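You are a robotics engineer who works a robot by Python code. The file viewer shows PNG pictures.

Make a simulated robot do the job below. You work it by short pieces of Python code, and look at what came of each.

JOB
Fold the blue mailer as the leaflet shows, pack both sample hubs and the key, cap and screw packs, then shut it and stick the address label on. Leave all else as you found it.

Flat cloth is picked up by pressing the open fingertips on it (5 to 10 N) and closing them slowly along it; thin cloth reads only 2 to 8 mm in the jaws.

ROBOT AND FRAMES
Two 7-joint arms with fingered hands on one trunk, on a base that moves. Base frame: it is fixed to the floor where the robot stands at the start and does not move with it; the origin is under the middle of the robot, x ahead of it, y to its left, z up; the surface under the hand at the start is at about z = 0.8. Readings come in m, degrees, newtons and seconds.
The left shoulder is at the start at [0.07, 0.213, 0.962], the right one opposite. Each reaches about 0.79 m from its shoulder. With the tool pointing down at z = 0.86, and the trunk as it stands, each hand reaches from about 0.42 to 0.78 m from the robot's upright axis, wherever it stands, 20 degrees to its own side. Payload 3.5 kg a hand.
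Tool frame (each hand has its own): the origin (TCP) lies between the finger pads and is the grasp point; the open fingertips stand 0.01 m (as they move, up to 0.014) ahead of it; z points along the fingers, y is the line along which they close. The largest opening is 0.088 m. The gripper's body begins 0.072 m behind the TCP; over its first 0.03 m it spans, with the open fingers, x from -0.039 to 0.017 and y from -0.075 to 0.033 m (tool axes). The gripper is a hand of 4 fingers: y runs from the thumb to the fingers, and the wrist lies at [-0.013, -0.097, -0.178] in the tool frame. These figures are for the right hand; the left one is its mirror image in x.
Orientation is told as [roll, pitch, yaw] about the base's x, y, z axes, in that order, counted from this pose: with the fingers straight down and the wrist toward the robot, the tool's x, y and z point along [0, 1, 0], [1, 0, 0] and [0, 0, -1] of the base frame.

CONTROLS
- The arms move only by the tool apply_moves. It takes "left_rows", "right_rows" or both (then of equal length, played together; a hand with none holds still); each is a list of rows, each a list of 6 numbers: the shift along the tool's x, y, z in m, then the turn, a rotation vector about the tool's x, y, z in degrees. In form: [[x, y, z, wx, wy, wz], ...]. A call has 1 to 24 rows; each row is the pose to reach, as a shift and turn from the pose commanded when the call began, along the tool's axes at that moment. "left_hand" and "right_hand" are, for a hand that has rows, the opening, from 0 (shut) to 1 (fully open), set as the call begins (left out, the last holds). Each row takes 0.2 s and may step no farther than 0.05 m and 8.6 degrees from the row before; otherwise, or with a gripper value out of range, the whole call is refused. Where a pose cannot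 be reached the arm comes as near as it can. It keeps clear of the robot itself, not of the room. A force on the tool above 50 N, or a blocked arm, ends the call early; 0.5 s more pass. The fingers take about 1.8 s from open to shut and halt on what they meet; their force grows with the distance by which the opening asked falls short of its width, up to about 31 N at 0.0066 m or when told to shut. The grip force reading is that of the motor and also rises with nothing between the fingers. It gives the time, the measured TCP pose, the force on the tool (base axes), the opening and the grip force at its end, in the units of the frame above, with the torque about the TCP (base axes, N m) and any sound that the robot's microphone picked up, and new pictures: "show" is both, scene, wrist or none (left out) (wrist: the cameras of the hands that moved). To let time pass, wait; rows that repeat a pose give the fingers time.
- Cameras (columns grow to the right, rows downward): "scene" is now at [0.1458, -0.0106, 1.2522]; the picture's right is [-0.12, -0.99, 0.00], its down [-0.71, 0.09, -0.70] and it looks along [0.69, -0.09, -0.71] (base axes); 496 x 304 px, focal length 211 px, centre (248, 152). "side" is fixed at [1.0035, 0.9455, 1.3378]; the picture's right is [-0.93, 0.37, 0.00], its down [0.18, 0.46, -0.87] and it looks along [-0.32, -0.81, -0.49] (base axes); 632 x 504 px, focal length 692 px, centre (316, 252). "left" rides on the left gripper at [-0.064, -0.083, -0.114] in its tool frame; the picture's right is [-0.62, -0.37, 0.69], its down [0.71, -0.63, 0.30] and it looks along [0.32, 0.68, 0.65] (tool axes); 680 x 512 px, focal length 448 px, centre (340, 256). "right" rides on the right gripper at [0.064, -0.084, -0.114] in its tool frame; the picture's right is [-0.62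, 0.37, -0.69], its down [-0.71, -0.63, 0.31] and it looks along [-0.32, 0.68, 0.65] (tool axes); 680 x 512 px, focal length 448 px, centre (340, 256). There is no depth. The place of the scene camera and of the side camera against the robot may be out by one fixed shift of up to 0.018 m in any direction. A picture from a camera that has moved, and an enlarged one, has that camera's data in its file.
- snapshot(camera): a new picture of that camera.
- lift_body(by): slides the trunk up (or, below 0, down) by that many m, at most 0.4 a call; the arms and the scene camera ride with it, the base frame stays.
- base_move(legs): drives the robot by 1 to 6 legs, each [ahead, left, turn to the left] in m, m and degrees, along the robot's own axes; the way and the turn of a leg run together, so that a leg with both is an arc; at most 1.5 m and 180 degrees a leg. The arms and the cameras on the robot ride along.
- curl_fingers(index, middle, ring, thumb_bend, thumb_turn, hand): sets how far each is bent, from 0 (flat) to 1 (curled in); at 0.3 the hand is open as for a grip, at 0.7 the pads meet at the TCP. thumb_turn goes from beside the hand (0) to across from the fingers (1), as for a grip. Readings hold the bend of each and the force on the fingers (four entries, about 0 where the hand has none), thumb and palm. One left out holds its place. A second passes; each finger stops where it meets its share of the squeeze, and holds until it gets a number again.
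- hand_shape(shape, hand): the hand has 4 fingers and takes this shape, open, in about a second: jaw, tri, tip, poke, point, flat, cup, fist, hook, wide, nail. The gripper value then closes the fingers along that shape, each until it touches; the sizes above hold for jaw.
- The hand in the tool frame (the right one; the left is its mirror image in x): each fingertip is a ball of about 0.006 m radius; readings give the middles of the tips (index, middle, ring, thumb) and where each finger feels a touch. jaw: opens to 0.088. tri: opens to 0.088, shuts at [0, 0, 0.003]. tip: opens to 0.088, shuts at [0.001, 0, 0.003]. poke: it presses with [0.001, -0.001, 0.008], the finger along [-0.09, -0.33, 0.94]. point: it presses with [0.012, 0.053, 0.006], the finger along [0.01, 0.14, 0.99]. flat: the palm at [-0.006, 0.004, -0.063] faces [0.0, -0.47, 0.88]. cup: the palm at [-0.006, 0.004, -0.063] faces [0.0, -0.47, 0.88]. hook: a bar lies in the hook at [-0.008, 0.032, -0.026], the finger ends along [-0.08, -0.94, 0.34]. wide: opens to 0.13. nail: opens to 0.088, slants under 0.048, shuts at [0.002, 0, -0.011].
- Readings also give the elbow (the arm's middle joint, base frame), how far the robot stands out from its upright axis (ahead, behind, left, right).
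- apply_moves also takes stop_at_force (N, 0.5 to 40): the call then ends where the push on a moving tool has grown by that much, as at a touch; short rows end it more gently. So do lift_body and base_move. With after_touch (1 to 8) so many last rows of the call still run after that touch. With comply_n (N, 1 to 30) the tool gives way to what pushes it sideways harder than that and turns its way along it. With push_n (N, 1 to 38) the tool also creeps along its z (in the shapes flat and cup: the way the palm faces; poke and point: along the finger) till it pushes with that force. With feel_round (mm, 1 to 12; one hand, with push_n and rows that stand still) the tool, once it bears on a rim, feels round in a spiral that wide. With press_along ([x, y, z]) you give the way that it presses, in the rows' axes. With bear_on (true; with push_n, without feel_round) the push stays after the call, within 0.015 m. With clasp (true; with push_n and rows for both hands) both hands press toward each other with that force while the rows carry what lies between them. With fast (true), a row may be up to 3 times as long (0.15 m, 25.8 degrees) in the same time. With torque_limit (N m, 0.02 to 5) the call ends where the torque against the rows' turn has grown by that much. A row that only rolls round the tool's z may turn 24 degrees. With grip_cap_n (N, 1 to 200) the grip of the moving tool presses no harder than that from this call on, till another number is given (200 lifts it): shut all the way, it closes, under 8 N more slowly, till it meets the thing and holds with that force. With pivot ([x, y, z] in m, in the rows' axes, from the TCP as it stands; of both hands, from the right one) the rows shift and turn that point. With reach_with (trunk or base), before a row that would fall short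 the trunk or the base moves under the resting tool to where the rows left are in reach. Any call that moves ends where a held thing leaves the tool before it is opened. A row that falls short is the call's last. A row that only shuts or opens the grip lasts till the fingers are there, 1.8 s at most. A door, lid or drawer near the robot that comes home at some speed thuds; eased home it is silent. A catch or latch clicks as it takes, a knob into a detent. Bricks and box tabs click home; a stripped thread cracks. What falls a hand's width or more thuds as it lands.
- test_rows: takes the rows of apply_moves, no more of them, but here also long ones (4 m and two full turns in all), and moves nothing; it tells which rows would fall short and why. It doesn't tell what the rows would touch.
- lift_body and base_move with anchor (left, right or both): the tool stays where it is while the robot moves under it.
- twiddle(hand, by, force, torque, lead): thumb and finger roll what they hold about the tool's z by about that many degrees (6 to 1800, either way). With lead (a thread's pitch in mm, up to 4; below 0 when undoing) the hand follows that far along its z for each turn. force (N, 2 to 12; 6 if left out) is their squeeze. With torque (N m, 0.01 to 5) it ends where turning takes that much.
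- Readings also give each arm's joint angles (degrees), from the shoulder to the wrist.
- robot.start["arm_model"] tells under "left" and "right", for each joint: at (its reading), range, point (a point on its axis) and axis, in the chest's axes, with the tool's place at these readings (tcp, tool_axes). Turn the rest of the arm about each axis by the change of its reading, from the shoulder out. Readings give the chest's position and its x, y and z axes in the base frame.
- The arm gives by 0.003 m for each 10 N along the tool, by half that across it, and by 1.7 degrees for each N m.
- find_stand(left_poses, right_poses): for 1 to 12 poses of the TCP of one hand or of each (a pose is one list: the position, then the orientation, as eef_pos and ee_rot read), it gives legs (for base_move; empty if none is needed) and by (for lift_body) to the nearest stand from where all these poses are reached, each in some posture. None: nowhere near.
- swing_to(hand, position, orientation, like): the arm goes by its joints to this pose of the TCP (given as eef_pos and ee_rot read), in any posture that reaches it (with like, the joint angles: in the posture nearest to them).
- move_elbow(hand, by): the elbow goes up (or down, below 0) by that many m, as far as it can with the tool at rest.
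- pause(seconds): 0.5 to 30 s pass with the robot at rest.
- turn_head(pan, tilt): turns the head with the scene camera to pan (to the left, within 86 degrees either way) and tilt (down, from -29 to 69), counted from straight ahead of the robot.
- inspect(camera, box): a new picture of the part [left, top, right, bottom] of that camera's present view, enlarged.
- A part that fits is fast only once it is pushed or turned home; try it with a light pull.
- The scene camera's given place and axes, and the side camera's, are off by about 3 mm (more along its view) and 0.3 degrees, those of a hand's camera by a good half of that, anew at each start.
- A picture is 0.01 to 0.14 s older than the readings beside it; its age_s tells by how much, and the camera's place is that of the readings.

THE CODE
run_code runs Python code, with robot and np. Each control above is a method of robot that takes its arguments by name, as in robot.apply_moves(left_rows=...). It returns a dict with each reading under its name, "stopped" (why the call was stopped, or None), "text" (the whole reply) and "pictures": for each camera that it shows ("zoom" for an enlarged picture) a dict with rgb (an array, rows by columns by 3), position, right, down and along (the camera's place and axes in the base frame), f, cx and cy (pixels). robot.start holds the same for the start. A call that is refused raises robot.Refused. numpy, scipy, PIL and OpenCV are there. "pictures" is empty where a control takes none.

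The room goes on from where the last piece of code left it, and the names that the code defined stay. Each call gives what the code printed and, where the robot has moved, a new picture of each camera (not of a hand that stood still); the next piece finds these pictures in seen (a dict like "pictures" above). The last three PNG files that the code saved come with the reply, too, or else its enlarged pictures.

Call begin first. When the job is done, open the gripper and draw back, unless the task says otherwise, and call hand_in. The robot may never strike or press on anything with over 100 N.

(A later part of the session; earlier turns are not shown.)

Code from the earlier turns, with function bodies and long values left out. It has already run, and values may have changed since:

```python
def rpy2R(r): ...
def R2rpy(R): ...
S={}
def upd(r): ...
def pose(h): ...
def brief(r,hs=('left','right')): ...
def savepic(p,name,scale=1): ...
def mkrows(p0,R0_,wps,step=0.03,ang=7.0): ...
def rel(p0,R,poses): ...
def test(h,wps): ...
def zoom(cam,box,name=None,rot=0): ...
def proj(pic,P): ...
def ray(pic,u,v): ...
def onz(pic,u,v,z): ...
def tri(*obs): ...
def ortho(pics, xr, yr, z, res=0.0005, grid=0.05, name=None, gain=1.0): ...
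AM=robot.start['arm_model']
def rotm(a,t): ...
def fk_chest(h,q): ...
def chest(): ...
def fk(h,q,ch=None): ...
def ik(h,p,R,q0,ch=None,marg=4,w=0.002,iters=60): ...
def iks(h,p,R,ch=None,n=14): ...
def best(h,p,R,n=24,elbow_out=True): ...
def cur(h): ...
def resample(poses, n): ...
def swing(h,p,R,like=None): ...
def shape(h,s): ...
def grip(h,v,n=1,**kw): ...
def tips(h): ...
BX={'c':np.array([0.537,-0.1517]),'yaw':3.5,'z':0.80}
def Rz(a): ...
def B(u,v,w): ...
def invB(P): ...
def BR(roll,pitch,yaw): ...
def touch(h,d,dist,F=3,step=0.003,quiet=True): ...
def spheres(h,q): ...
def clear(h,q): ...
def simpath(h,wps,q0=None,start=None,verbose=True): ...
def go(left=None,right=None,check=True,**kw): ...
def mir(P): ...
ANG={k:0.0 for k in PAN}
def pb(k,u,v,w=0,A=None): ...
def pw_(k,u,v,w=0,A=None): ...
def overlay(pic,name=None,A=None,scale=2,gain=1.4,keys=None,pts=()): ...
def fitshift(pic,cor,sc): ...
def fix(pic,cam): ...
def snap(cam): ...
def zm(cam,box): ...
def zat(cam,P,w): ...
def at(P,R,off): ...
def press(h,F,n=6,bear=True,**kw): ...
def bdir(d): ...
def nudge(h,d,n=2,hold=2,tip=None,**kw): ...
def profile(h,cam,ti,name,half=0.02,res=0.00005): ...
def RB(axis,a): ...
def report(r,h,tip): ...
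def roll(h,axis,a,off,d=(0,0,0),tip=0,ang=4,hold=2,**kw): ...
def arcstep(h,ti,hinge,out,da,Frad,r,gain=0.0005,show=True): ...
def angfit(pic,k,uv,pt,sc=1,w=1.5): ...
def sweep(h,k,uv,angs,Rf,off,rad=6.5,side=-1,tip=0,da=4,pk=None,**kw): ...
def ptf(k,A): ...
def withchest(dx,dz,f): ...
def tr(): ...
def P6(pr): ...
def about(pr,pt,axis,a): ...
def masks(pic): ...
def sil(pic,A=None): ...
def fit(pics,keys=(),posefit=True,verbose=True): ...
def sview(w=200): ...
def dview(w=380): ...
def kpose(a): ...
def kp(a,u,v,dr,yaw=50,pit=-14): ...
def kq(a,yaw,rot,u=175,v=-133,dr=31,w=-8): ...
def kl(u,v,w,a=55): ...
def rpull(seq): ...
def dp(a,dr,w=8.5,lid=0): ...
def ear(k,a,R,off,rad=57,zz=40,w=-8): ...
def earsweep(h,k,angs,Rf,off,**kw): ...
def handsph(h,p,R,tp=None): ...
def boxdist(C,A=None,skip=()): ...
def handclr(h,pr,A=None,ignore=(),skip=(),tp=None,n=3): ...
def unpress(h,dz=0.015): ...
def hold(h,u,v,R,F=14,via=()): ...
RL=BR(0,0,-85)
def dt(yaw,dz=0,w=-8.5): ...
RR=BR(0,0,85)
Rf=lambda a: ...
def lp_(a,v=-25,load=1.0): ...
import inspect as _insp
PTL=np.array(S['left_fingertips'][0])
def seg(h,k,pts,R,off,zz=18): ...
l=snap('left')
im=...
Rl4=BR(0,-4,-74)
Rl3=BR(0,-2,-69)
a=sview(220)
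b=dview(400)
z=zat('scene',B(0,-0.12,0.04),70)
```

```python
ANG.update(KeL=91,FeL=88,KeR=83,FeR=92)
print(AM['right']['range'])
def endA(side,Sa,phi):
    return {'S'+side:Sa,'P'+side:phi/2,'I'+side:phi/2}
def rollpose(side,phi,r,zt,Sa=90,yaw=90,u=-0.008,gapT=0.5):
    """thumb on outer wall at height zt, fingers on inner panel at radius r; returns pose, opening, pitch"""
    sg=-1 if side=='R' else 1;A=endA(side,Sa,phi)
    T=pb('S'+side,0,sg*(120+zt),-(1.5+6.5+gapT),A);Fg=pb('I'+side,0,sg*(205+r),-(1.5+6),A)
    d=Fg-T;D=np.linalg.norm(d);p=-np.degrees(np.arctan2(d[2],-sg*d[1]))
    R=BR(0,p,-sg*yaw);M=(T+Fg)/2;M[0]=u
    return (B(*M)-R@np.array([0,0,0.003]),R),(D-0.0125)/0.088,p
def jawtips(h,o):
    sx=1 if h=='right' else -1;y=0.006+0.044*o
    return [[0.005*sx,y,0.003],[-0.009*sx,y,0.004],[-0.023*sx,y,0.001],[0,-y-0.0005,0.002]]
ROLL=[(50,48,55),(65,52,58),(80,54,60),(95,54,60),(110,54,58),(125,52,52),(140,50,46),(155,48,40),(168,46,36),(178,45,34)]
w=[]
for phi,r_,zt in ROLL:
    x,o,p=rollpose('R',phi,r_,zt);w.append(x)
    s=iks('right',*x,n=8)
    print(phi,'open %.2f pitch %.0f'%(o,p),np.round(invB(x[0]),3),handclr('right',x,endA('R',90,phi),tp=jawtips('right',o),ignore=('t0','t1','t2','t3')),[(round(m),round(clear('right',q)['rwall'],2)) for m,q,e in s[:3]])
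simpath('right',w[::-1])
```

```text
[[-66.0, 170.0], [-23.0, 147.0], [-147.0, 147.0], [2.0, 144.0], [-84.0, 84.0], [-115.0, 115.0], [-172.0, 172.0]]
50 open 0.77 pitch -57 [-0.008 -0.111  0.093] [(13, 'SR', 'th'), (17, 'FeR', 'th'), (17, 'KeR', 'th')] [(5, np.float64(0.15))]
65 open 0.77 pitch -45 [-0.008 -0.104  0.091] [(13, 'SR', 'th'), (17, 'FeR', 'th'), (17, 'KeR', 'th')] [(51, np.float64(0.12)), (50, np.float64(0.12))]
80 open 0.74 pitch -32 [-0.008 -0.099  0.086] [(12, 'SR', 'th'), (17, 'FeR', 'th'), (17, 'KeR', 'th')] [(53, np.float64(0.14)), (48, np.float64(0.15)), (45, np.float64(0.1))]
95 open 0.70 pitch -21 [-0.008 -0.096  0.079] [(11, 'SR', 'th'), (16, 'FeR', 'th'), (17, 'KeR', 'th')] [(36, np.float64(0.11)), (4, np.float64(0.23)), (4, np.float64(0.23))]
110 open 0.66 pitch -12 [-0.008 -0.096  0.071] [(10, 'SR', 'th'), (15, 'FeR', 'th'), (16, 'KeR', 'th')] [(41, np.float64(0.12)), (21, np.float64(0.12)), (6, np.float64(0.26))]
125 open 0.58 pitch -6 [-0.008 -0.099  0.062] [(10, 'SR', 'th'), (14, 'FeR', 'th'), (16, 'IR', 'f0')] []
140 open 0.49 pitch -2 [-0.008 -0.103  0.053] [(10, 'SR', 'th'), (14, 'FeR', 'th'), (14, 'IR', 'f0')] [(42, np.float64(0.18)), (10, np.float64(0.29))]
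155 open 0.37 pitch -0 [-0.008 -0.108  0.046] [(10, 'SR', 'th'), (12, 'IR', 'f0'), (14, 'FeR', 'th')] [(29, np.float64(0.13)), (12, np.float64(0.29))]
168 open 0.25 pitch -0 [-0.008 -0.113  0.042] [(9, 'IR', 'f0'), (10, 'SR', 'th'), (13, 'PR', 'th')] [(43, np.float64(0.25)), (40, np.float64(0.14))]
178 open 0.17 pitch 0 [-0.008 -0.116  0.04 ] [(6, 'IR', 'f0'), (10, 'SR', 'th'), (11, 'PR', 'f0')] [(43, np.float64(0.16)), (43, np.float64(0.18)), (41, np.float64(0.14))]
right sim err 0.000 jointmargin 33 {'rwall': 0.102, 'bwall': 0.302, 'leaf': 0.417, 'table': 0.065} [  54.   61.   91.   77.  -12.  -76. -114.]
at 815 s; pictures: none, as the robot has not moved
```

```python
r=go(left=[at(B(0.02,0.165,0.03),Rl3,PTL),at(B(0.0,0.16,0.115),Rl3,PTL),(B(-0.01,0.15,0.125),RL)],quiet=True);report(r,'left',0)
shape('left','jaw');grip('left',0.6,n=3)
for x in [(B(-0.008,0.045,0.115),RL),(B(-0.008,0.045,0.012),RL)]: print(handclr('left',x,skip=('base',),n=4))
hold('left',-0.008,0.045,RL,F=14,via=[(B(-0.008,0.045,0.12),RL)])
unpress('right')
R90=BR(0,0,90)
r=go(right=[(B(-0.005,-0.24,0.06),RR),(B(0.0,-0.27,0.06),R90)],meas=True,quiet=True);brief(r)
shape('right','nail');grip('right',0.45,n=5)
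r=upd(robot.curl_fingers(index=0.92,hand='right'));print(S['right_fingertips'],S['right_bend'])
a=sview(240);b=dview(400)
fit([a,b],['K'])
overlay(a,'a.png',scale=1.5)
```

```text
l tip [-16.5  98.1 127.1] F [ 0.4 -0.  -0.1] [0.0, 0.0, 0.0, 0.1, 0.0, 0.0] 
[(54, 'FeL', 'th'), (57, 'KeL', 't3'), (66, 'lid', 't2'), (68, 'F', 't3')]
[(3, 'table', 't1'), (20, 'FeL', 'th'), (24, 'KeL', 'th'), (28, 'SL', 'th')]
t 825.6 stopped: None
  left [0.5419, -0.1168, 0.813] [0.2, -0.2, -82.0] F [-0.2, 1.1, 16.0] gap 0.055 ff [0.1, 6.1, 0.0, 0.0, 10.4, 0.0] q [110.8, -8.0, 18.1, 93.3, -21.3, -5.5, -68.5]
   left joints allow a turn about the tool's z of: [100.0, -90.0] | stops so far: 1
t 828.0 stopped: None
  left [0.5408, -0.1168, 0.8121] [-0.2, -0.3, -82.1] F [-0.9, -0.7, 13.2] gap 0.0473 ff [5.0, 0.9, 0.0, 0.0, 7.5, 0.0] q [110.8, -7.8, 18.0, 93.4, -21.6, -5.6, -68.5]
  right [0.5652, -0.428, 0.8589] [-0.2, -0.2, 92.9] F [0.1, 0.6, -0.4] gap 0.0637 ff [0.0, 0.0, 0.0, 0.0, 0.0, 0.0] q [108.0, 61.9, 46.3, 79.4, 47.9, -47.8, -153.8]
   right joints allow a turn about the tool's z of: [340.0, -120.0] | stops so far: 1
[[0.0032, -0.0074, -0.0293], [-0.0078, -0.0033, -0.0399], [-0.0206, -0.0065, -0.0468], [-0.0002, -0.0257, -0.011]] [0.87, 0.93, 0.95, 0.4, 1.0]
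fit c [ 0.5506 -0.159 ] yaw 3.06 {'K': 83.3} cost 1658
at 832 s; pictures: scene, right, left, side, a.png
```

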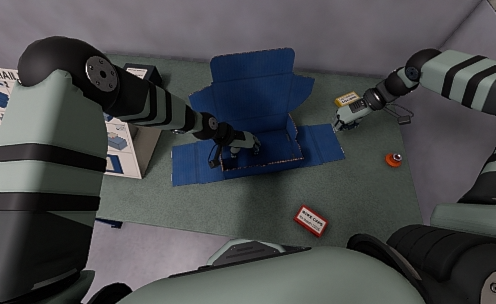

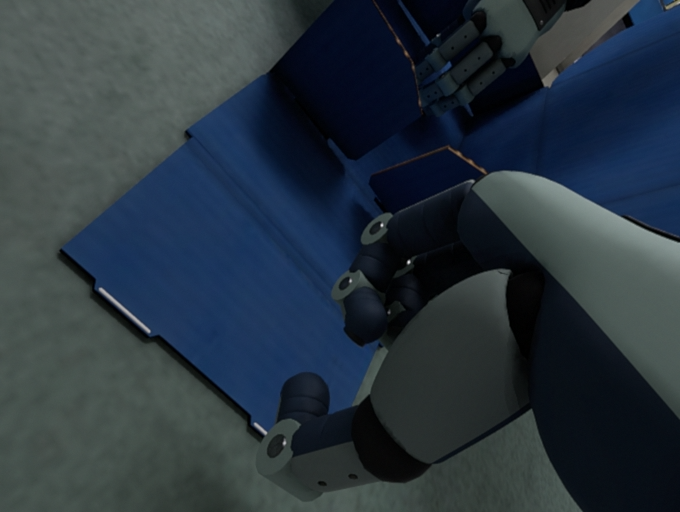

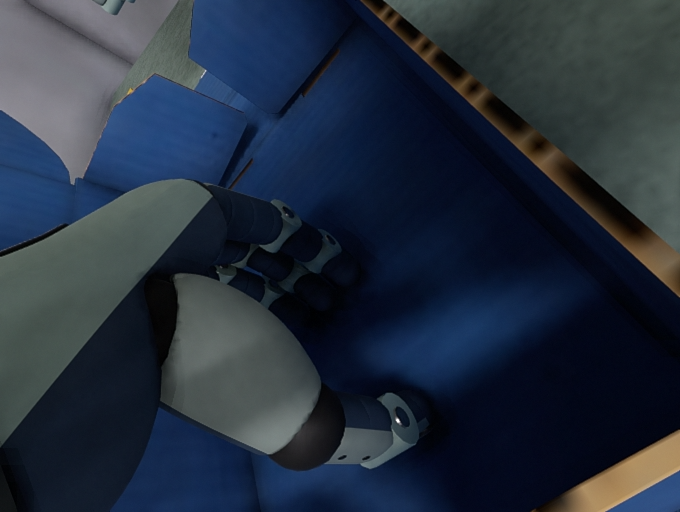

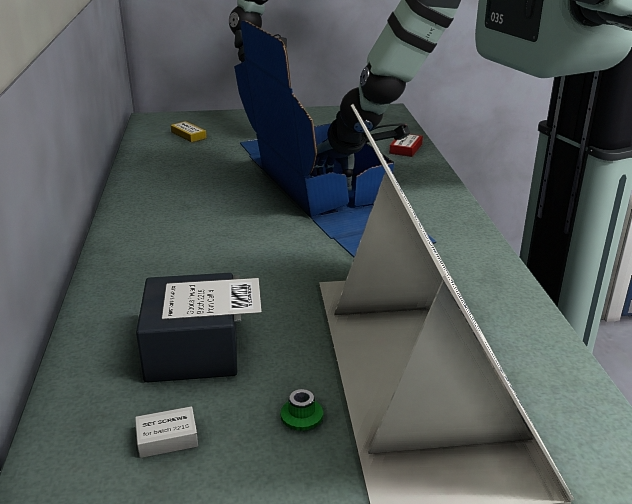

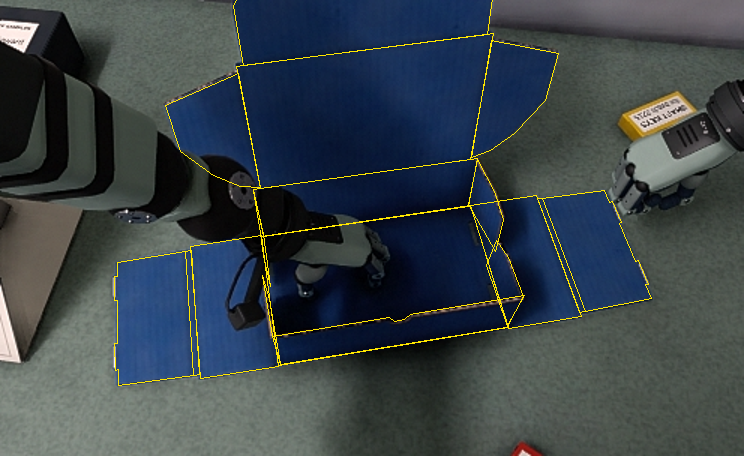

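```python
TH=np.array(S['right_fingertips'][3])
w=[at(B(0,-0.294,0.018),R90,TH)]
simpath('right',w+[at(B(0,-0.286,0.006),BR(0,-12,90),TH),at(B(0,-0.275,0.04),BR(0,-35,90),TH),at(B(0,-0.24,0.04),BR(0,-35,90),TH),at(B(0,-0.18,0.12),BR(0,-25,90),TH),at(B(0,-0.11,0.135),BR(0,-25,90),TH)])
r=go(right=w,quiet=True,step=0.015,hold=2);report(r,'right',3)
r=touch('right',[0,0,-1],0.018,F=2,step=0.0015);report(r,'right',3)
r=nudge('right',[0,0,0],tip=3)
```

```text
right sim err 0.000 jointmargin 19 {'rwall': 0.091, 'bwall': 0.257, 'leaf': 0.417, 'table': 0.045} [  89.   64.   79.   99.   33.  -45. -127.]
r tip [  -0.9 -292.5   15.6] F [ 0.4  0.2 -0.2] [0.0, 0.1, 0.0, 0.0, 0.0, 0.0] 
r tip [  -0.4 -292.9    8.1] F [ 0.6 -0.3 -0.5] [0.1, 0.1, 0.1, 0.0, 0.0, 0.1] stopped in row 9 (right hand): the force on the tool changed by as much as was asked; the commanded pose now lies on the row's line, as far along as the tool got
r tip [  -0.4 -293.     8.2] F [-0.1 -0.1 -0.1] [0.0, 0.0, 0.0, 0.1, 0.0, 0.0]
at 837 s; pictures: scene, right, side
```

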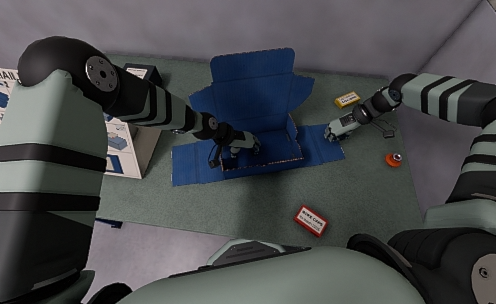

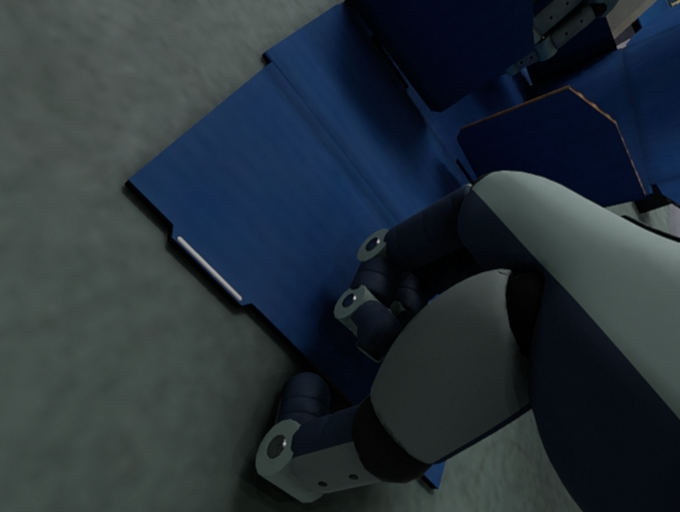

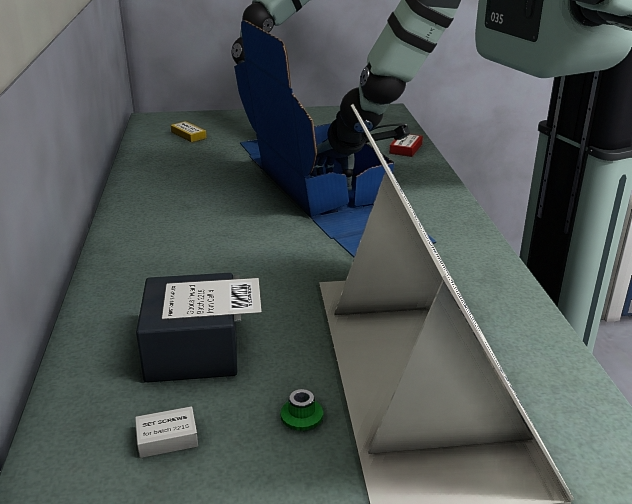

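```python
def Fb(r,h): return np.array(r.get(h+'_mean force',r[h+'_contact_force']))@Rz(BX['yaw'])
for i in range(5):
    r=nudge('right',[0,0,-0.0006],tip=3)
    if Fb(r,'right')[2]>1.2: break
for i in range(10):
    r=nudge('right',[0,0.0012,0],tip=3)
    F=Fb(r,'right')
    if -F[1]>0.55*max(F[2],0)+1.5: break
```

```text
r tip [  -1.6 -293.4    8.2] F [-0.2 -0.1  1.7] [0.0, 0.0, 0.0, 0.0, 1.7, 0.1] 
r tip [  -1.  -291.9    6.5] F [ 0.3 -1.3  1.9] [0.0, 0.1, 0.1, 0.0, 2.0, 0.0] 
r tip [  -1.6 -291.2    5.5] F [0.  0.1 2.3] [0.1, 0.1, 0.0, 0.1, 2.1, 0.1] 
r tip [  -1.6 -291.2    5.5] F [ 1.  -1.   2.2] [0.0, 0.0, 0.0, 0.0, 2.1, 0.0] 
r tip [  -1.5 -289.4    6. ] F [-0.1 -0.6  2. ] [0.1, 0.1, 0.1, 0.0, 2.0, 0.0] 
r tip [  -0.6 -287.3    7.1] F [-0.1  0.5 -0.1] [0.0, 0.1, 0.1, 0.0, 0.1, 0.0] 
r tip [  -1.2 -285.7    6.1] F [ 0.  -1.1  0.8] [0.0, 0.0, 0.0, 0.1, 1.0, 0.1] 
r tip [  -1.1 -285.9    6.3] F [ 0.6 -2.   1.9] [0.0, 0.0, 0.0, 0.0, 3.2, 0.1] 
r tip [  -1.3 -285.4    6.6] F [ 0.5 -3.2  2.7] [0.0, 0.0, 0.1, 0.0, 4.3, 0.0]
at 845 s; pictures: scene, right, side
```

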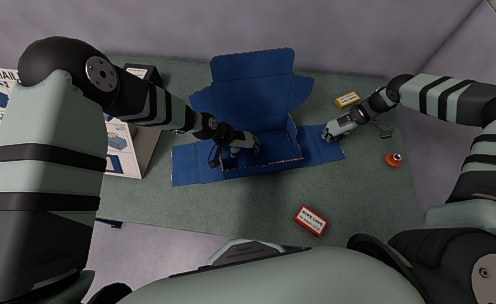

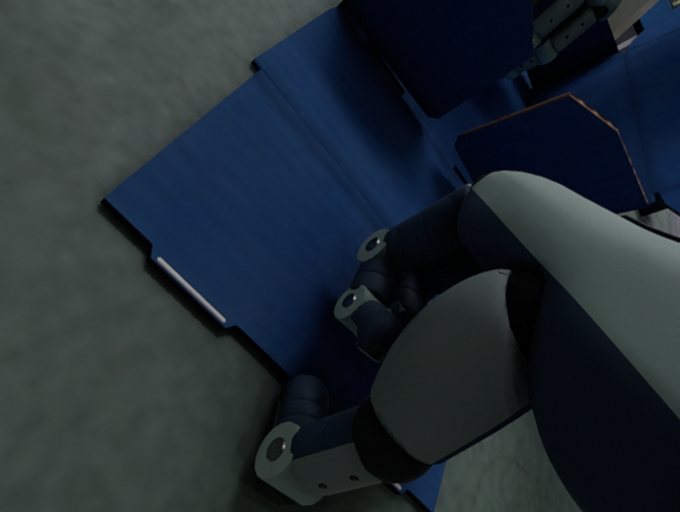

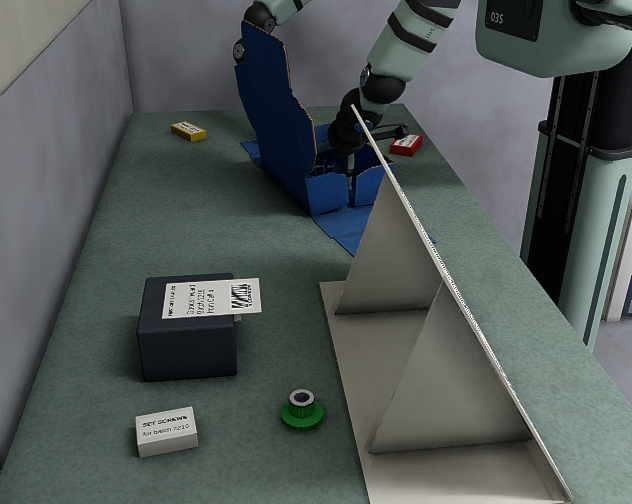

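```python
r=nudge('right',[0,0.0008,0],tip=3)
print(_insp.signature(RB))
p,R=cur('right');print(R2rpy(RB([1,0,0],12)@R),R2rpy(R))
```

```text
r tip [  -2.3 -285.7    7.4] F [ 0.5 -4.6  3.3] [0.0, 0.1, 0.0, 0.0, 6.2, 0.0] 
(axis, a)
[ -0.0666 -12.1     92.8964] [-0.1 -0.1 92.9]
at 846 s; pictures: scene, side
```

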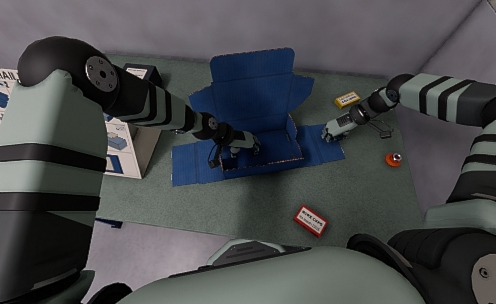

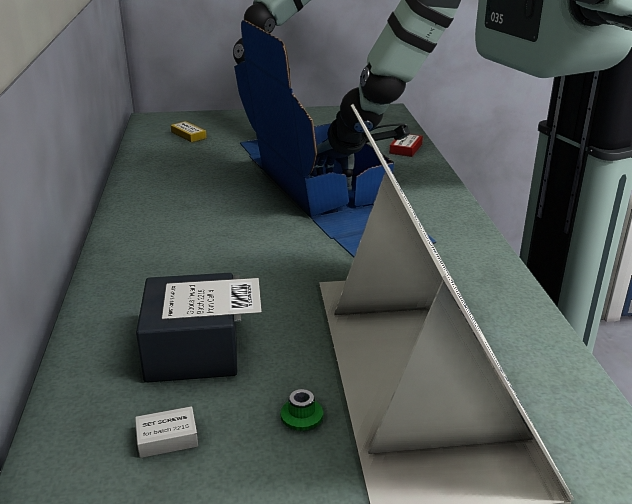

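```python
TH=np.array(S['right_fingertips'][3])
r=roll('right',[1,0,0],12,TH,d=(0,0,0.0015),tip=3)
for i in range(5):
    r2=arcstep('right',3,(0,-0.20,0),(0,-1,0),0.002 if i<3 else 0.003,3.0,r)
    if r2 is None: break
    r=r2
savepic(snap('right'),'a.png')
```

```text
r tip [  -2.3 -285.8    5.1] F [ 0.5 -4.2  0. ] [0.1, 0.1, 0.0, 0.0, 5.0, 0.0] 
   ang 1 r 85.8 Frad 4.2 Ftan 0.1
r tip [  -0.2 -283.4    7.8] F [-0.  -2.8 -0.3] [0.1, 0.0, 0.0, 0.0, 3.3, 0.0] 
   ang 3 r 83.6 Frad 2.8 Ftan 0.4
r tip [  -1.6 -284.3   10.4] F [ 0.3 -4.3  0. ] [0.1, 0.0, 0.1, 0.0, 4.6, 0.0] 
   ang 5 r 84.6 Frad 4.3 Ftan 0.4
r tip [  -1.8 -284.4   12.8] F [ 0.4 -3.5 -0.1] [0.0, 0.0, 0.0, 0.1, 3.6, 0.0] 
   ang 7 r 85.0 Frad 3.4 Ftan 0.5
r tip [  -0.4 -286.2   16.6] F [ 1.  -3.9 -0.1] [0.1, 0.1, 0.0, 0.1, 3.6, 0.0] 
   ang 9 r 87.2 Frad 3.8 Ftan 0.7
r tip [  -1.1 -285.5   19.1] F [ 0.2 -3.6  0.1] [0.1, 0.1, 0.0, 0.0, 3.4, 0.1]
at 852 s; pictures: scene, right, side, a.png
```

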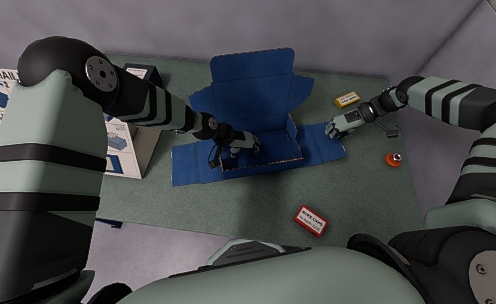

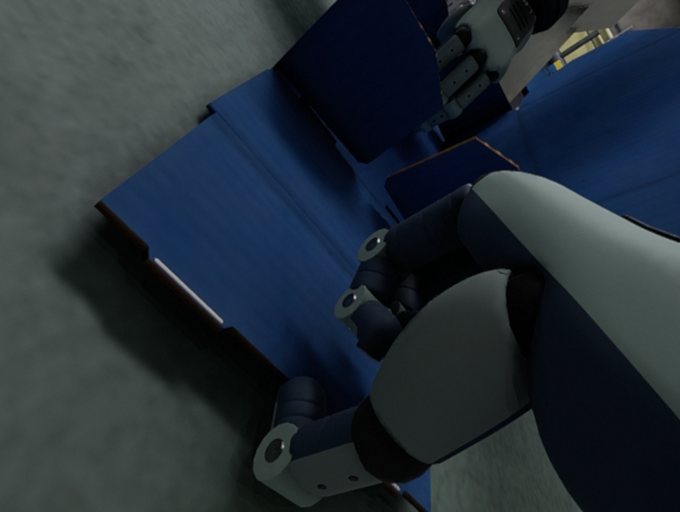

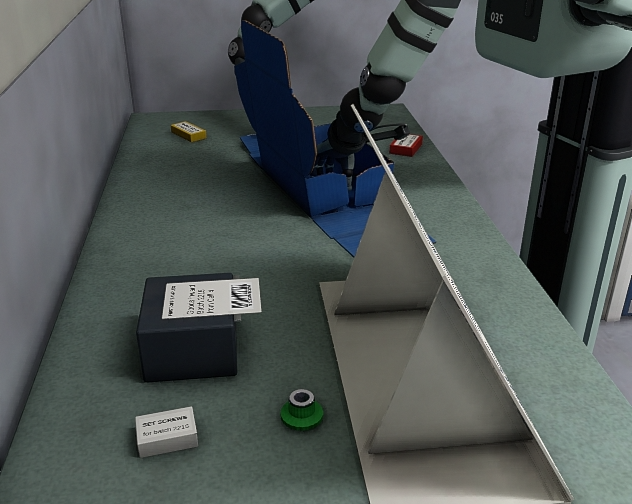

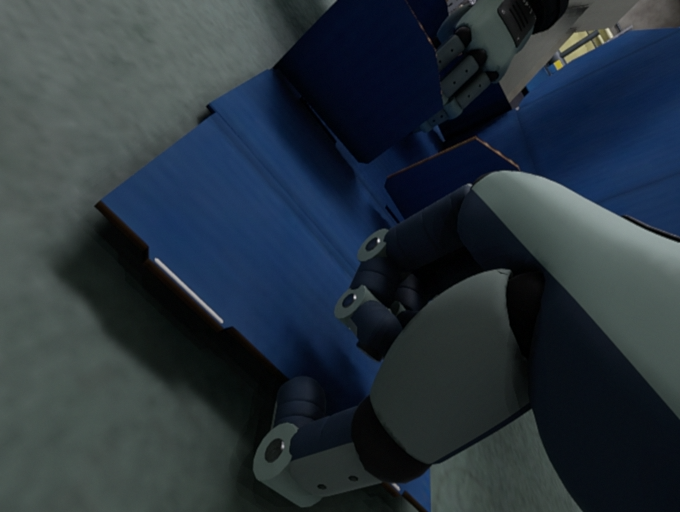

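```python
for i in range(8):
    r2=arcstep('right',3,(0,-0.20,0),(0,-1,0),0.004,3.3,r)
    if r2 is None: break
    r=r2
    if i%2==1 and i<8:
        r=roll('right',[1,0,0],6,TH,tip=3)
print(R2rpy(cur('right')[1]))
z=zat('scene',B(0,-0.22,0.04),110);savepic(z,'a.png',1.3)
```

```text
ang 11 r 87.0 Frad 3.5 Ftan 0.6
r tip [  -1.9 -285.    22.1] F [ 0.3 -3.8 -0. ] [0.1, 0.1, 0.0, 0.0, 3.4, 0.0] 
   ang 13 r 87.2 Frad 3.7 Ftan 0.9
r tip [  -2.1 -283.9   27.8] F [ 0.7 -3.  -0.1] [0.1, 0.0, 0.1, 0.1, 3.3, 0.1] 
r tip [  -1.6 -285.4   26.4] F [ 0.2 -5.3  0.4] [0.0, 0.1, 0.0, 0.0, 5.9, 0.1] 
   ang 15 r 88.5 Frad 5.3 Ftan 1.0
r tip [  -2.6 -285.    31.3] F [ 0.3 -4.4  0.7] [0.0, 0.0, 0.0, 0.1, 4.5, 0.1] 
   ang 18 r 89.6 Frad 4.4 Ftan 0.7
r tip [  -3.4 -284.7   33.8] F [ 0.1 -3.5  0.4] [0.0, 0.0, 0.1, 0.0, 3.7, 0.1] 
r tip [  -1.3 -283.7   35.7] F [ 0.7 -3.9  0.6] [0.0, 0.1, 0.1, 0.0, 3.5, 0.0] 
   ang 21 r 89.8 Frad 3.8 Ftan 0.9
r tip [  -1.5 -282.4   39.4] F [ 0.2 -4.1  0.6] [0.1, 0.1, 0.1, 0.0, 3.8, 0.0] 
   ang 24 r 90.1 Frad 4.0 Ftan 1.2
r tip [  -1.1 -281.9   42.1] F [-0.2 -4.8  0.8] [0.0, 0.0, 0.0, 0.0, 4.5, 0.0] 
r tip [  -1.2 -280.9   42.6] F [ 0.4 -4.6  1.1] [0.0, 0.0, 0.0, 0.0, 4.9, 0.0] 
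   ang 26 r 90.1 Frad 4.6 Ftan 1.0
r tip [  -1.7 -280.9   45.5] F [-0.5 -5.2  1. ] [0.1, 0.0, 0.1, 0.0, 5.0, 0.0] 
   ang 28 r 91.4 Frad 5.1 Ftan 1.5
r tip [  -1.6 -277.8   50.8] F [ 0.3 -3.4  0.4] [0.0, 0.0, 0.0, 0.1, 2.9, 0.0] 
r tip [  -1.9 -275.    51.7] F [ 0.  -0.7  0.1] [0.1, 0.0, 0.0, 0.0, 0.1, 0.0] 
[  0.0141 -36.0998  92.8627]
at 863 s; pictures: scene, right, side, a.png
```

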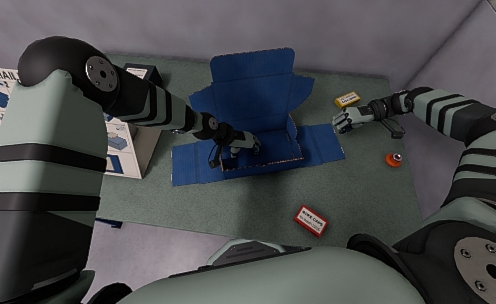

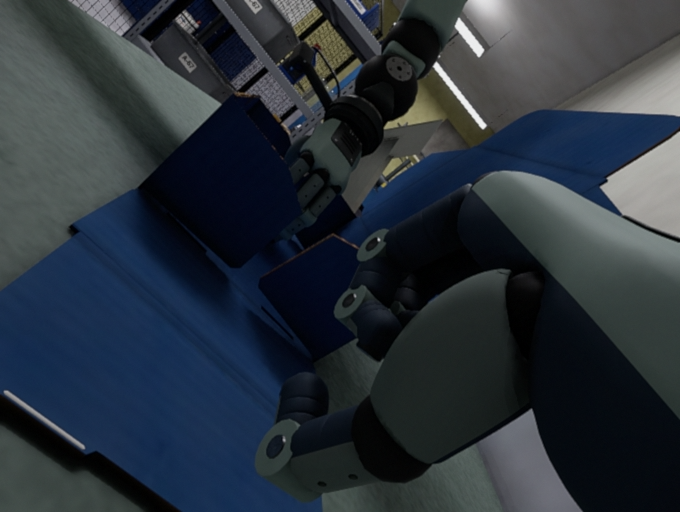

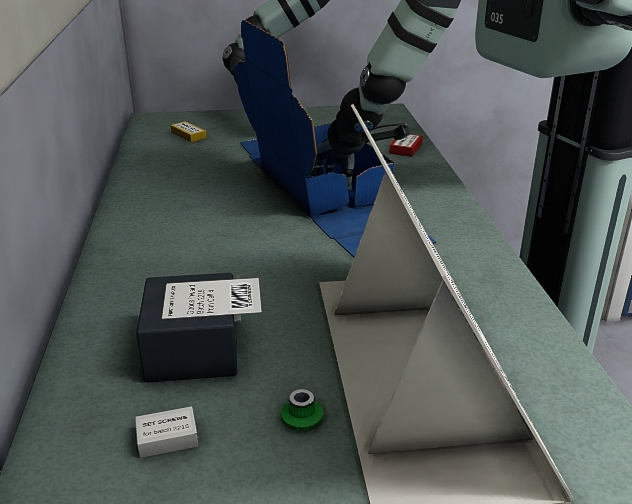

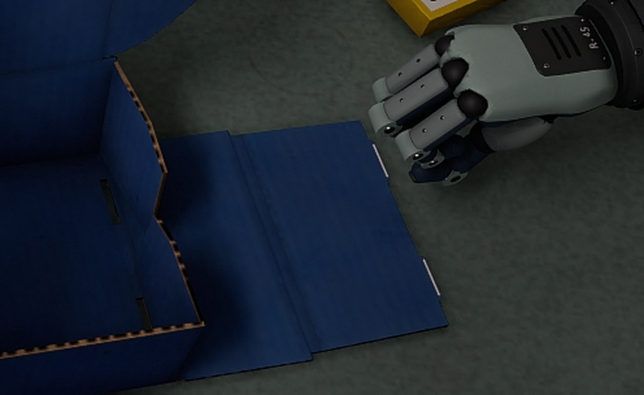

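```python
def nailstart(h,side,u=0.0,yaw=90,Fin=3.5):
    sg=-1 if side=='R' else 1;R=BR(0,0,-sg*yaw);TH_=np.array(S[h+'_fingertips'][3])
    r=go(**{h:[at(B(u,sg*0.293,0.03),R,TH_),at(B(u,sg*0.291,0.013),R,TH_)]},quiet=True,step=0.015,hold=2,meas=True)
    r=touch(h,[0,0,-1],0.012,F=2,step=0.0015)
    for i in range(6):
        r=nudge(h,[0,0,-0.0006],tip=3)
        if Fb(r,h)[2]>1.5: break
    for i in range(12):
        r=nudge(h,[0,-sg*0.0012,0],tip=3);F=Fb(r,h)
        if sg*F[1]>Fin: break
    r=roll(h,[-sg,0,0],12,TH_,d=(0,0,0.0015),tip=3)
    return r,TH_
def arc2(h,side,r,da,Frad,dp,TH_,hinge_s=0.12,gain=0.0005):
    sg=-1 if side=='R' else 1;out=np.array([0,sg,0.])
    p,R=cur(h);T=invB(p+R@TH_);d=T-np.array([T[0],sg*hinge_s,0.005]);x=d@out;z=d[2];an=np.arctan2(z,x);rr=np.hypot(x,z)
    er=out*np.cos(an)+np.array([0,0,np.sin(an)]);et=-out*np.sin(an)+np.array([0,0,np.cos(an)])
    F=Fb(r,h);fr=F@er;ft=-F@et
    print('   ang %.0f r %.1f Frad %.1f Ftan %.1f pitch %.0f'%(np.degrees(an),1000*rr,fr,ft,R2rpy(R)[1]),end=' ')
    if fr<0.9: print('LOST');return None
    dr=np.clip((fr-Frad)*gain,-0.0015,0.0008)-da*da/2/rr
    R2=RB([sg,0,0],dp)@R
    r=go(**{h:[at(B(*(T+(et*da+er*dr)*0.5)),RB([sg,0,0],dp/2)@R,TH_),at(B(*(T+et*da+er*dr)),R2,TH_)]},hold=3,quiet=True,check=False);report(r,h,3);return r
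r=go(right=[at(B(0,-0.295,0.055),BR(0,-20,90),TH)],quiet=True)
r,TH=nailstart('right','R')
for i in range(9):
    r2=arc2('right','R',r,0.002 if i<3 else 0.004,4.2,0,TH)
    if r2 is None: break
    r=r2
```

```text
r tip [   1.  -291.3    7.4] F [ 0.2 -0.2  0.9] [0.1, 0.1, 0.0, 0.1, 1.5, 0.1] 
r tip [   0.9 -291.4    7.4] F [0.5 0.5 1.6] [0.0, 0.0, 0.0, 0.1, 1.5, 0.1] 
r tip [   0.6 -289.7    7.4] F [-0.2 -1.   2.7] [0.0, 0.0, 0.0, 0.0, 2.4, 0.0] 
r tip [   0.6 -288.9    7.5] F [ 0.3 -1.2  2.2] [0.1, 0.0, 0.1, 0.0, 2.1, 0.0] 
r tip [   0.6 -288.4    5.9] F [ 0.2 -0.6  2.8] [0.0, 0.1, 0.0, 0.1, 2.2, 0.0] 
r tip [  -0.1 -286.1    7.2] F [ 0.4 -0.9  2.3] [0.0, 0.0, 0.1, 0.0, 2.0, 0.0] 
r tip [  -0.6 -285.7    7.2] F [ 0.1 -2.   4.4] [0.0, 0.0, 0.0, 0.1, 4.7, 0.1] 
r tip [  -0.1 -285.7    7.4] F [-0.6 -2.6  5.2] [0.0, 0.0, 0.0, 0.1, 5.7, 0.0] 
r tip [   0.3 -285.2    6.7] F [-0.5 -4.   5.9] [0.0, 0.1, 0.0, 0.0, 7.5, 0.0] 
r tip [  -0.1 -286.5    7.2] F [ 0.  -4.7  4.4] [0.1, 0.0, 0.1, 0.1, 8.3, 0.1] 
   ang 1 r 163.0 Frad 4.7 Ftan -4.3 pitch -12 r tip [  -0.6 -287.6    8.1] F [ 0.3 -3.1  0.2] [0.0, 0.0, 0.0, 0.2, 3.3, 0.0] 
   ang 1 r 163.2 Frad 3.1 Ftan -0.1 pitch -12 r tip [   0.3 -287.     8.6] F [ 0.5 -4.1 -0.2] [0.1, 0.1, 0.0, 0.0, 4.5, 0.1] 
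   ang 2 r 162.7 Frad 4.1 Ftan 0.4 pitch -12 r tip [   0.9 -285.6   10.8] F [ 0.2 -3.7 -0.3] [0.1, 0.0, 0.0, 0.1, 3.6, 0.0] 
   ang 3 r 162.7 Frad 3.7 Ftan 0.5 pitch -12 r tip [   1.3 -286.5   15. ] F [ 0.9 -4.2 -0.1] [0.0, 0.0, 0.0, 0.0, 4.4, 0.0] 
   ang 4 r 162.4 Frad 4.1 Ftan 0.4 pitch -12 r tip [   1.1 -284.2   19. ] F [ 0.3 -3.5 -0.1] [0.1, 0.0, 0.0, 0.1, 3.2, 0.0] 
   ang 6 r 162.4 Frad 3.4 Ftan 0.4 pitch -12 r tip [   1.5 -283.4   22.8] F [ 0.4 -5.8  0.1] [0.1, 0.0, 0.0, 0.1, 5.6, 0.1] 
   ang 7 r 162.0 Frad 5.8 Ftan 0.6 pitch -12 r tip [   0.4 -284.8   27.4] F [ 0.2 -3.9 -0. ] [0.1, 0.0, 0.0, 0.1, 3.2, 0.0] 
   ang 8 r 162.8 Frad 3.8 Ftan 0.6 pitch -12 r tip [   1.  -282.6   30.7] F [ 0.3 -4.6 -0. ] [0.1, 0.0, 0.0, 0.1, 4.8, 0.0] 
   ang 10 r 162.6 Frad 4.5 Ftan 0.8 pitch -12 r tip [  -1.2 -281.6   35.5] F [ 0.2 -3.1  0.1] [0.1, 0.0, 0.1, 0.0, 3.3, 0.1]
at 886 s; pictures: scene, right, side
```

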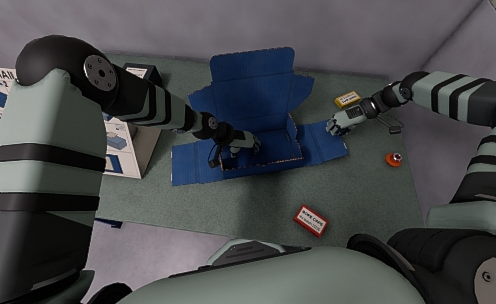

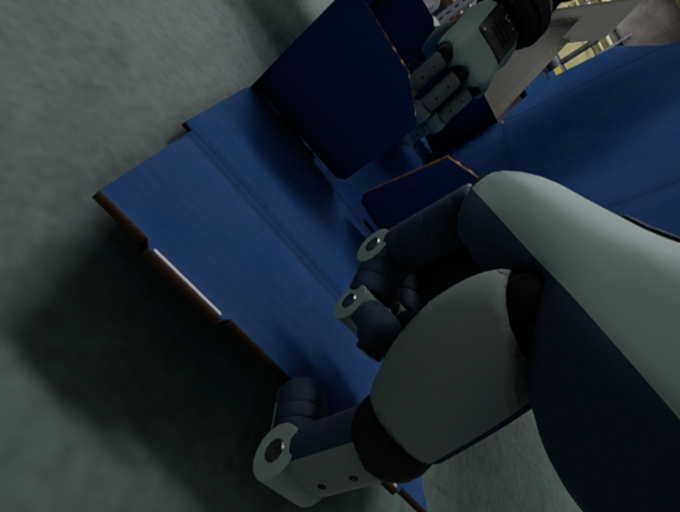

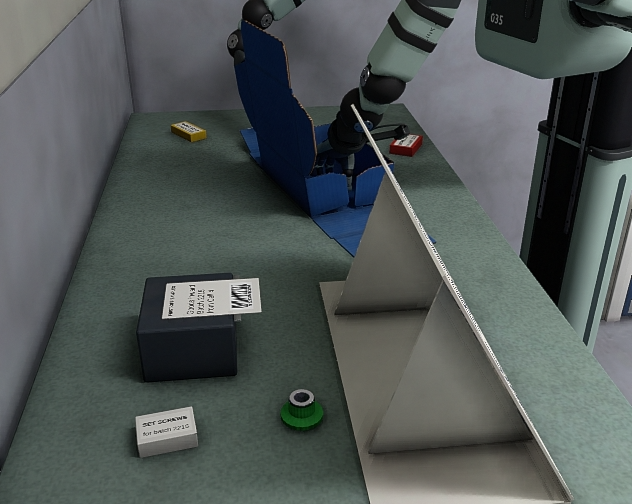

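```python
z=zm('right',[200,330,400,480]);savepic(z,'a.png',1)
ANG.update(SR=7,PR=3,IR=3)
rp=snap('right')
overlay(rp,'b.png',scale=1.3,gain=2,keys=['SR','PR','IR','KeR','FeR'])
a=sview(240);b=dview(400)
fit([a,b],['SR','IR'],posefit=True)
overlay(a,'c.png',scale=1.5)
```

```text
fit c [ 0.5504 -0.1574] yaw 2.94 {'SR': 5.7, 'IR': 8.7} cost 1633
at 886 s; pictures: a.png, b.png, c.png
```

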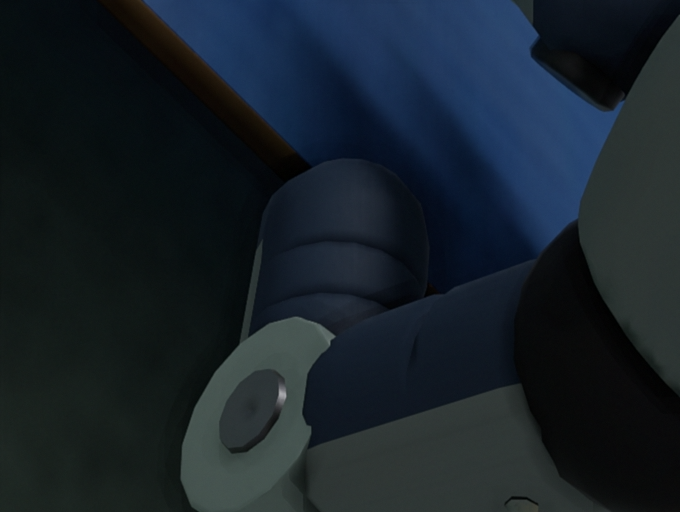

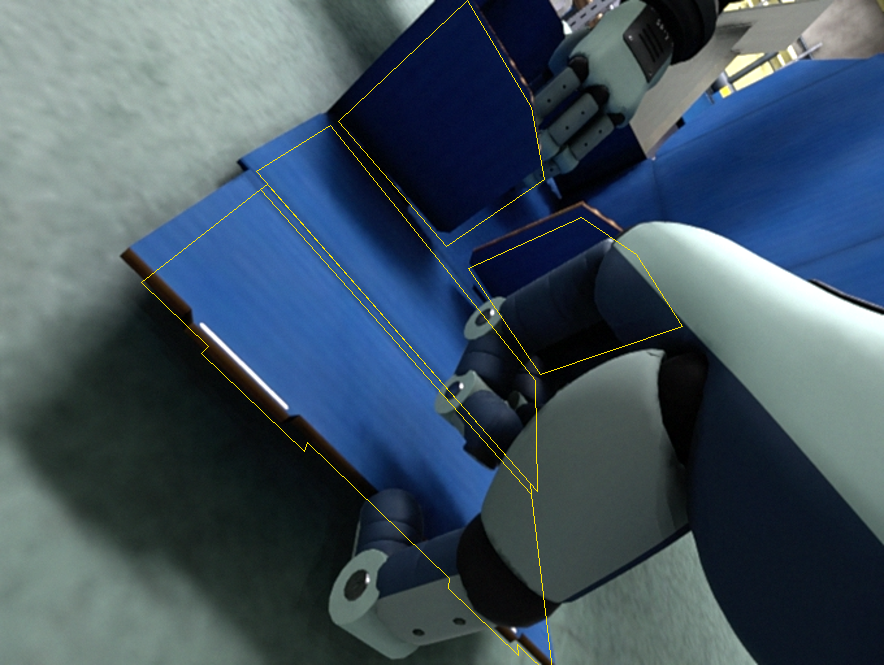

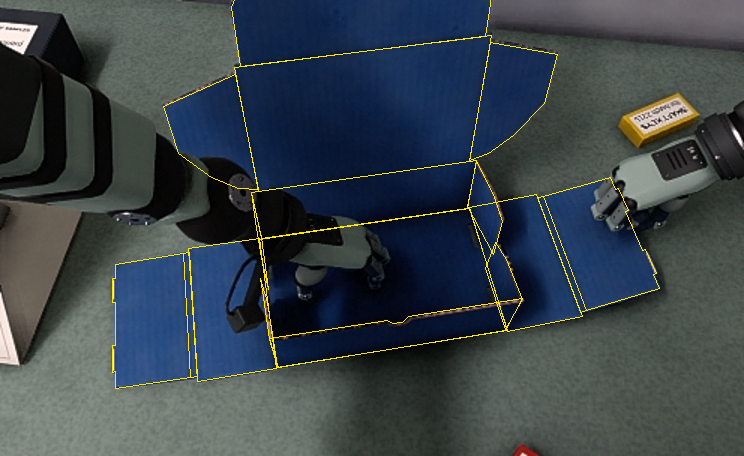

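```python
for i in range(14):
    r2=arc2('right','R',r,0.005,4.2,2.3,TH,gain=0.0007)
    if r2 is None: break
    r=r2
a=sview(240);b=dview(400)
ANG.update(SR=20,PR=10,IR=15)
fit([a,b],['SR','IR'],posefit=True)
overlay(a,'c.png',scale=1.5)
```

```text
ang 11 r 164.4 Frad 3.1 Ftan 0.5 pitch -12 r tip [   1.1 -281.9   38. ] F [ 0.1 -4.6  0.6] [0.1, 0.0, 0.1, 0.1, 4.7, 0.0] 
   ang 13 r 163.6 Frad 4.6 Ftan 0.4 pitch -10 r tip [  -0.2 -280.8   43.5] F [-0.2 -3.3  0.5] [0.0, 0.0, 0.1, 0.1, 3.4, 0.0] 
   ang 15 r 163.9 Frad 3.3 Ftan 0.3 pitch -8 r tip [   0.8 -278.6   50. ] F [ 0.6 -2.9  0.6] [0.0, 0.0, 0.1, 0.0, 3.0, 0.0] 
   ang 16 r 163.2 Frad 2.9 Ftan 0.3 pitch -5 r tip [   1.  -275.1   54.9] F [ 1.  -4.6  1.3] [0.1, 0.0, 0.1, 0.1, 4.9, 0.1] 
   ang 18 r 162.3 Frad 4.8 Ftan 0.2 pitch -3 r tip [   1.6 -274.1   58.9] F [ 0.2 -3.   0.5] [0.0, 0.0, 0.0, 0.1, 3.0, 0.0] 
   ang 20 r 162.7 Frad 3.0 Ftan 0.5 pitch -1 r tip [   0.4 -273.6   63.5] F [ 0.7 -3.4  0.8] [0.1, 0.1, 0.0, 0.0, 3.1, 0.1] 
   ang 22 r 161.9 Frad 3.5 Ftan 0.6 pitch 2 r tip [   1.4 -268.1   68.2] F [-0.2  0.  -0.1] [0.0, 0.0, 0.1, 0.0, 0.0, 0.0] 
   ang 23 r 161.4 Frad -0.1 Ftan 0.1 pitch 4 LOST
fit c [ 0.5506 -0.1575] yaw 2.83 {'SR': 2.4, 'IR': -15.7} cost 1654
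at 894 s; pictures: scene, right, side, c.png
```

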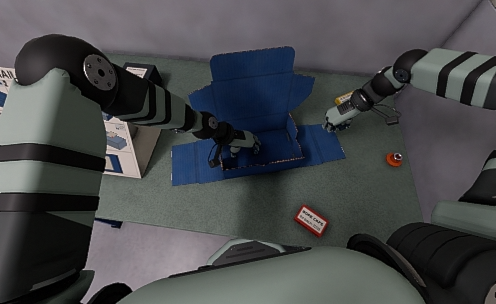

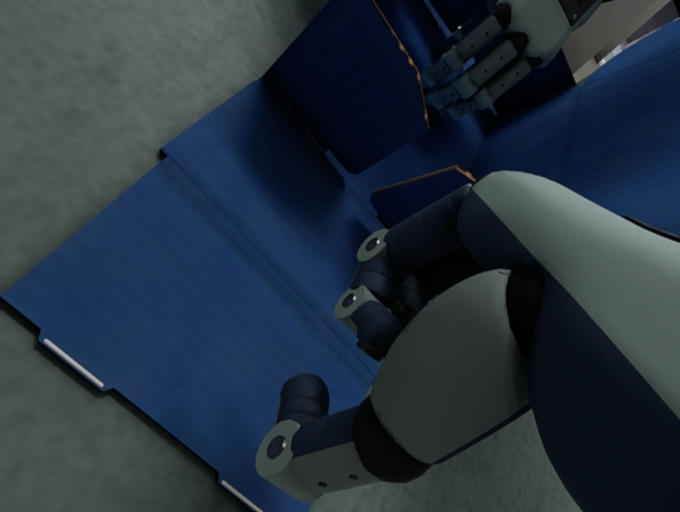

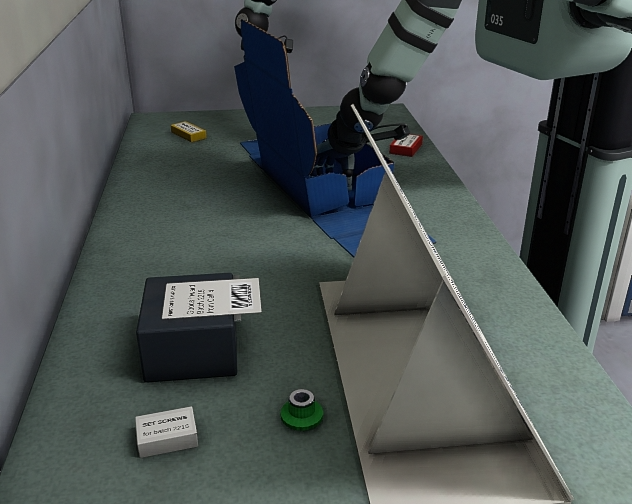

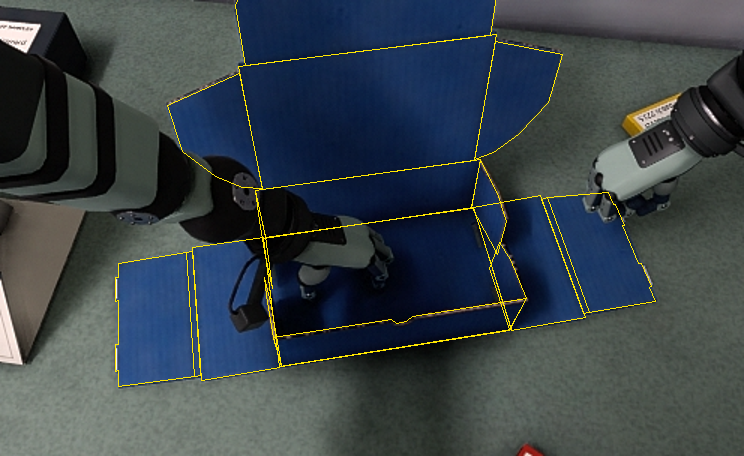

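```python
ANG.update(SR=0,PR=0,IR=0)
Rsh=BR(0,-30,90)
r=go(right=[at(B(-0.02,-0.305,0.07),BR(0,-10,90),TH),at(B(-0.04,-0.31,0.04),Rsh,TH)],quiet=True);report(r,'right',3)
r=upd(robot.curl_fingers(index=0.3,middle=0.3,ring=0.3,hand='right'));print(S['right_fingertips'])
unpress('left')
R0=BR(0,0,0)
w=[(B(-0.008,0.04,0.115),RL),(B(-0.05,0.035,0.12),BR(0,0,-45)),(B(-0.078,0.032,0.11),R0)]
simpath('left',w+[(B(-0.078,0.032,0.05),R0)])
r=go(left=w,meas=True,quiet=True);brief(r)
a=sview(240);b=dview(400)
fit([a,b],['K'],posefit=True)
overlay(a,'a.png',scale=1.5);overlay(snap('left'),'b.png',scale=1.3,gain=2,keys=['F','FeL','FeR','base'])
```

```text
r tip [ -41.3 -311.3   37.5] F [-0.6 -0.5 -0.2] [0.1, 0.0, 0.1, 0.0, 0.0, 0.1] 
[[0.0047, 0.0123, -0.0074], [-0.0077, 0.0161, -0.0113], [-0.0217, 0.0091, -0.0162], [-0.0001, -0.0261, -0.0104]]
left sim err 0.000 jointmargin 1 {'rwall': 0.478, 'bwall': 0.406, 'leaf': 0.141, 'table': 0.095} [112. -22.  58. 114.  71.  23.  45.]
t 902.5 stopped: None
  left [0.4691, -0.1253, 0.9105] [-0.1, -0.1, -0.2] F [-0.5, 0.0, 0.0] gap 0.0508 ff [0.1, 0.1, 0.0, 0.1, 0.1, 0.0] q [126.8, -18.7, 62.2, 121.6, 64.5, 16.1, 44.4]
  right [0.5241, -0.4418, 0.8422] [0.2, -30.0, 92.8] F [-1.0, -0.4, 0.7] gap 0.061 ff [0.0, 0.0, 0.0, 0.0, 0.1, 0.0] q [88.0, 67.3, 49.2, 65.1, 20.8, -81.6, -149.5]
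   left joints allow a turn about the tool's z of: [180.0, 0.0] | stops so far: 1
fit c [ 0.5506 -0.1585] yaw 2.96 {'K': 83.1} cost 13162
at 903 s; pictures: scene, right, left, side, a.png, b.png
```

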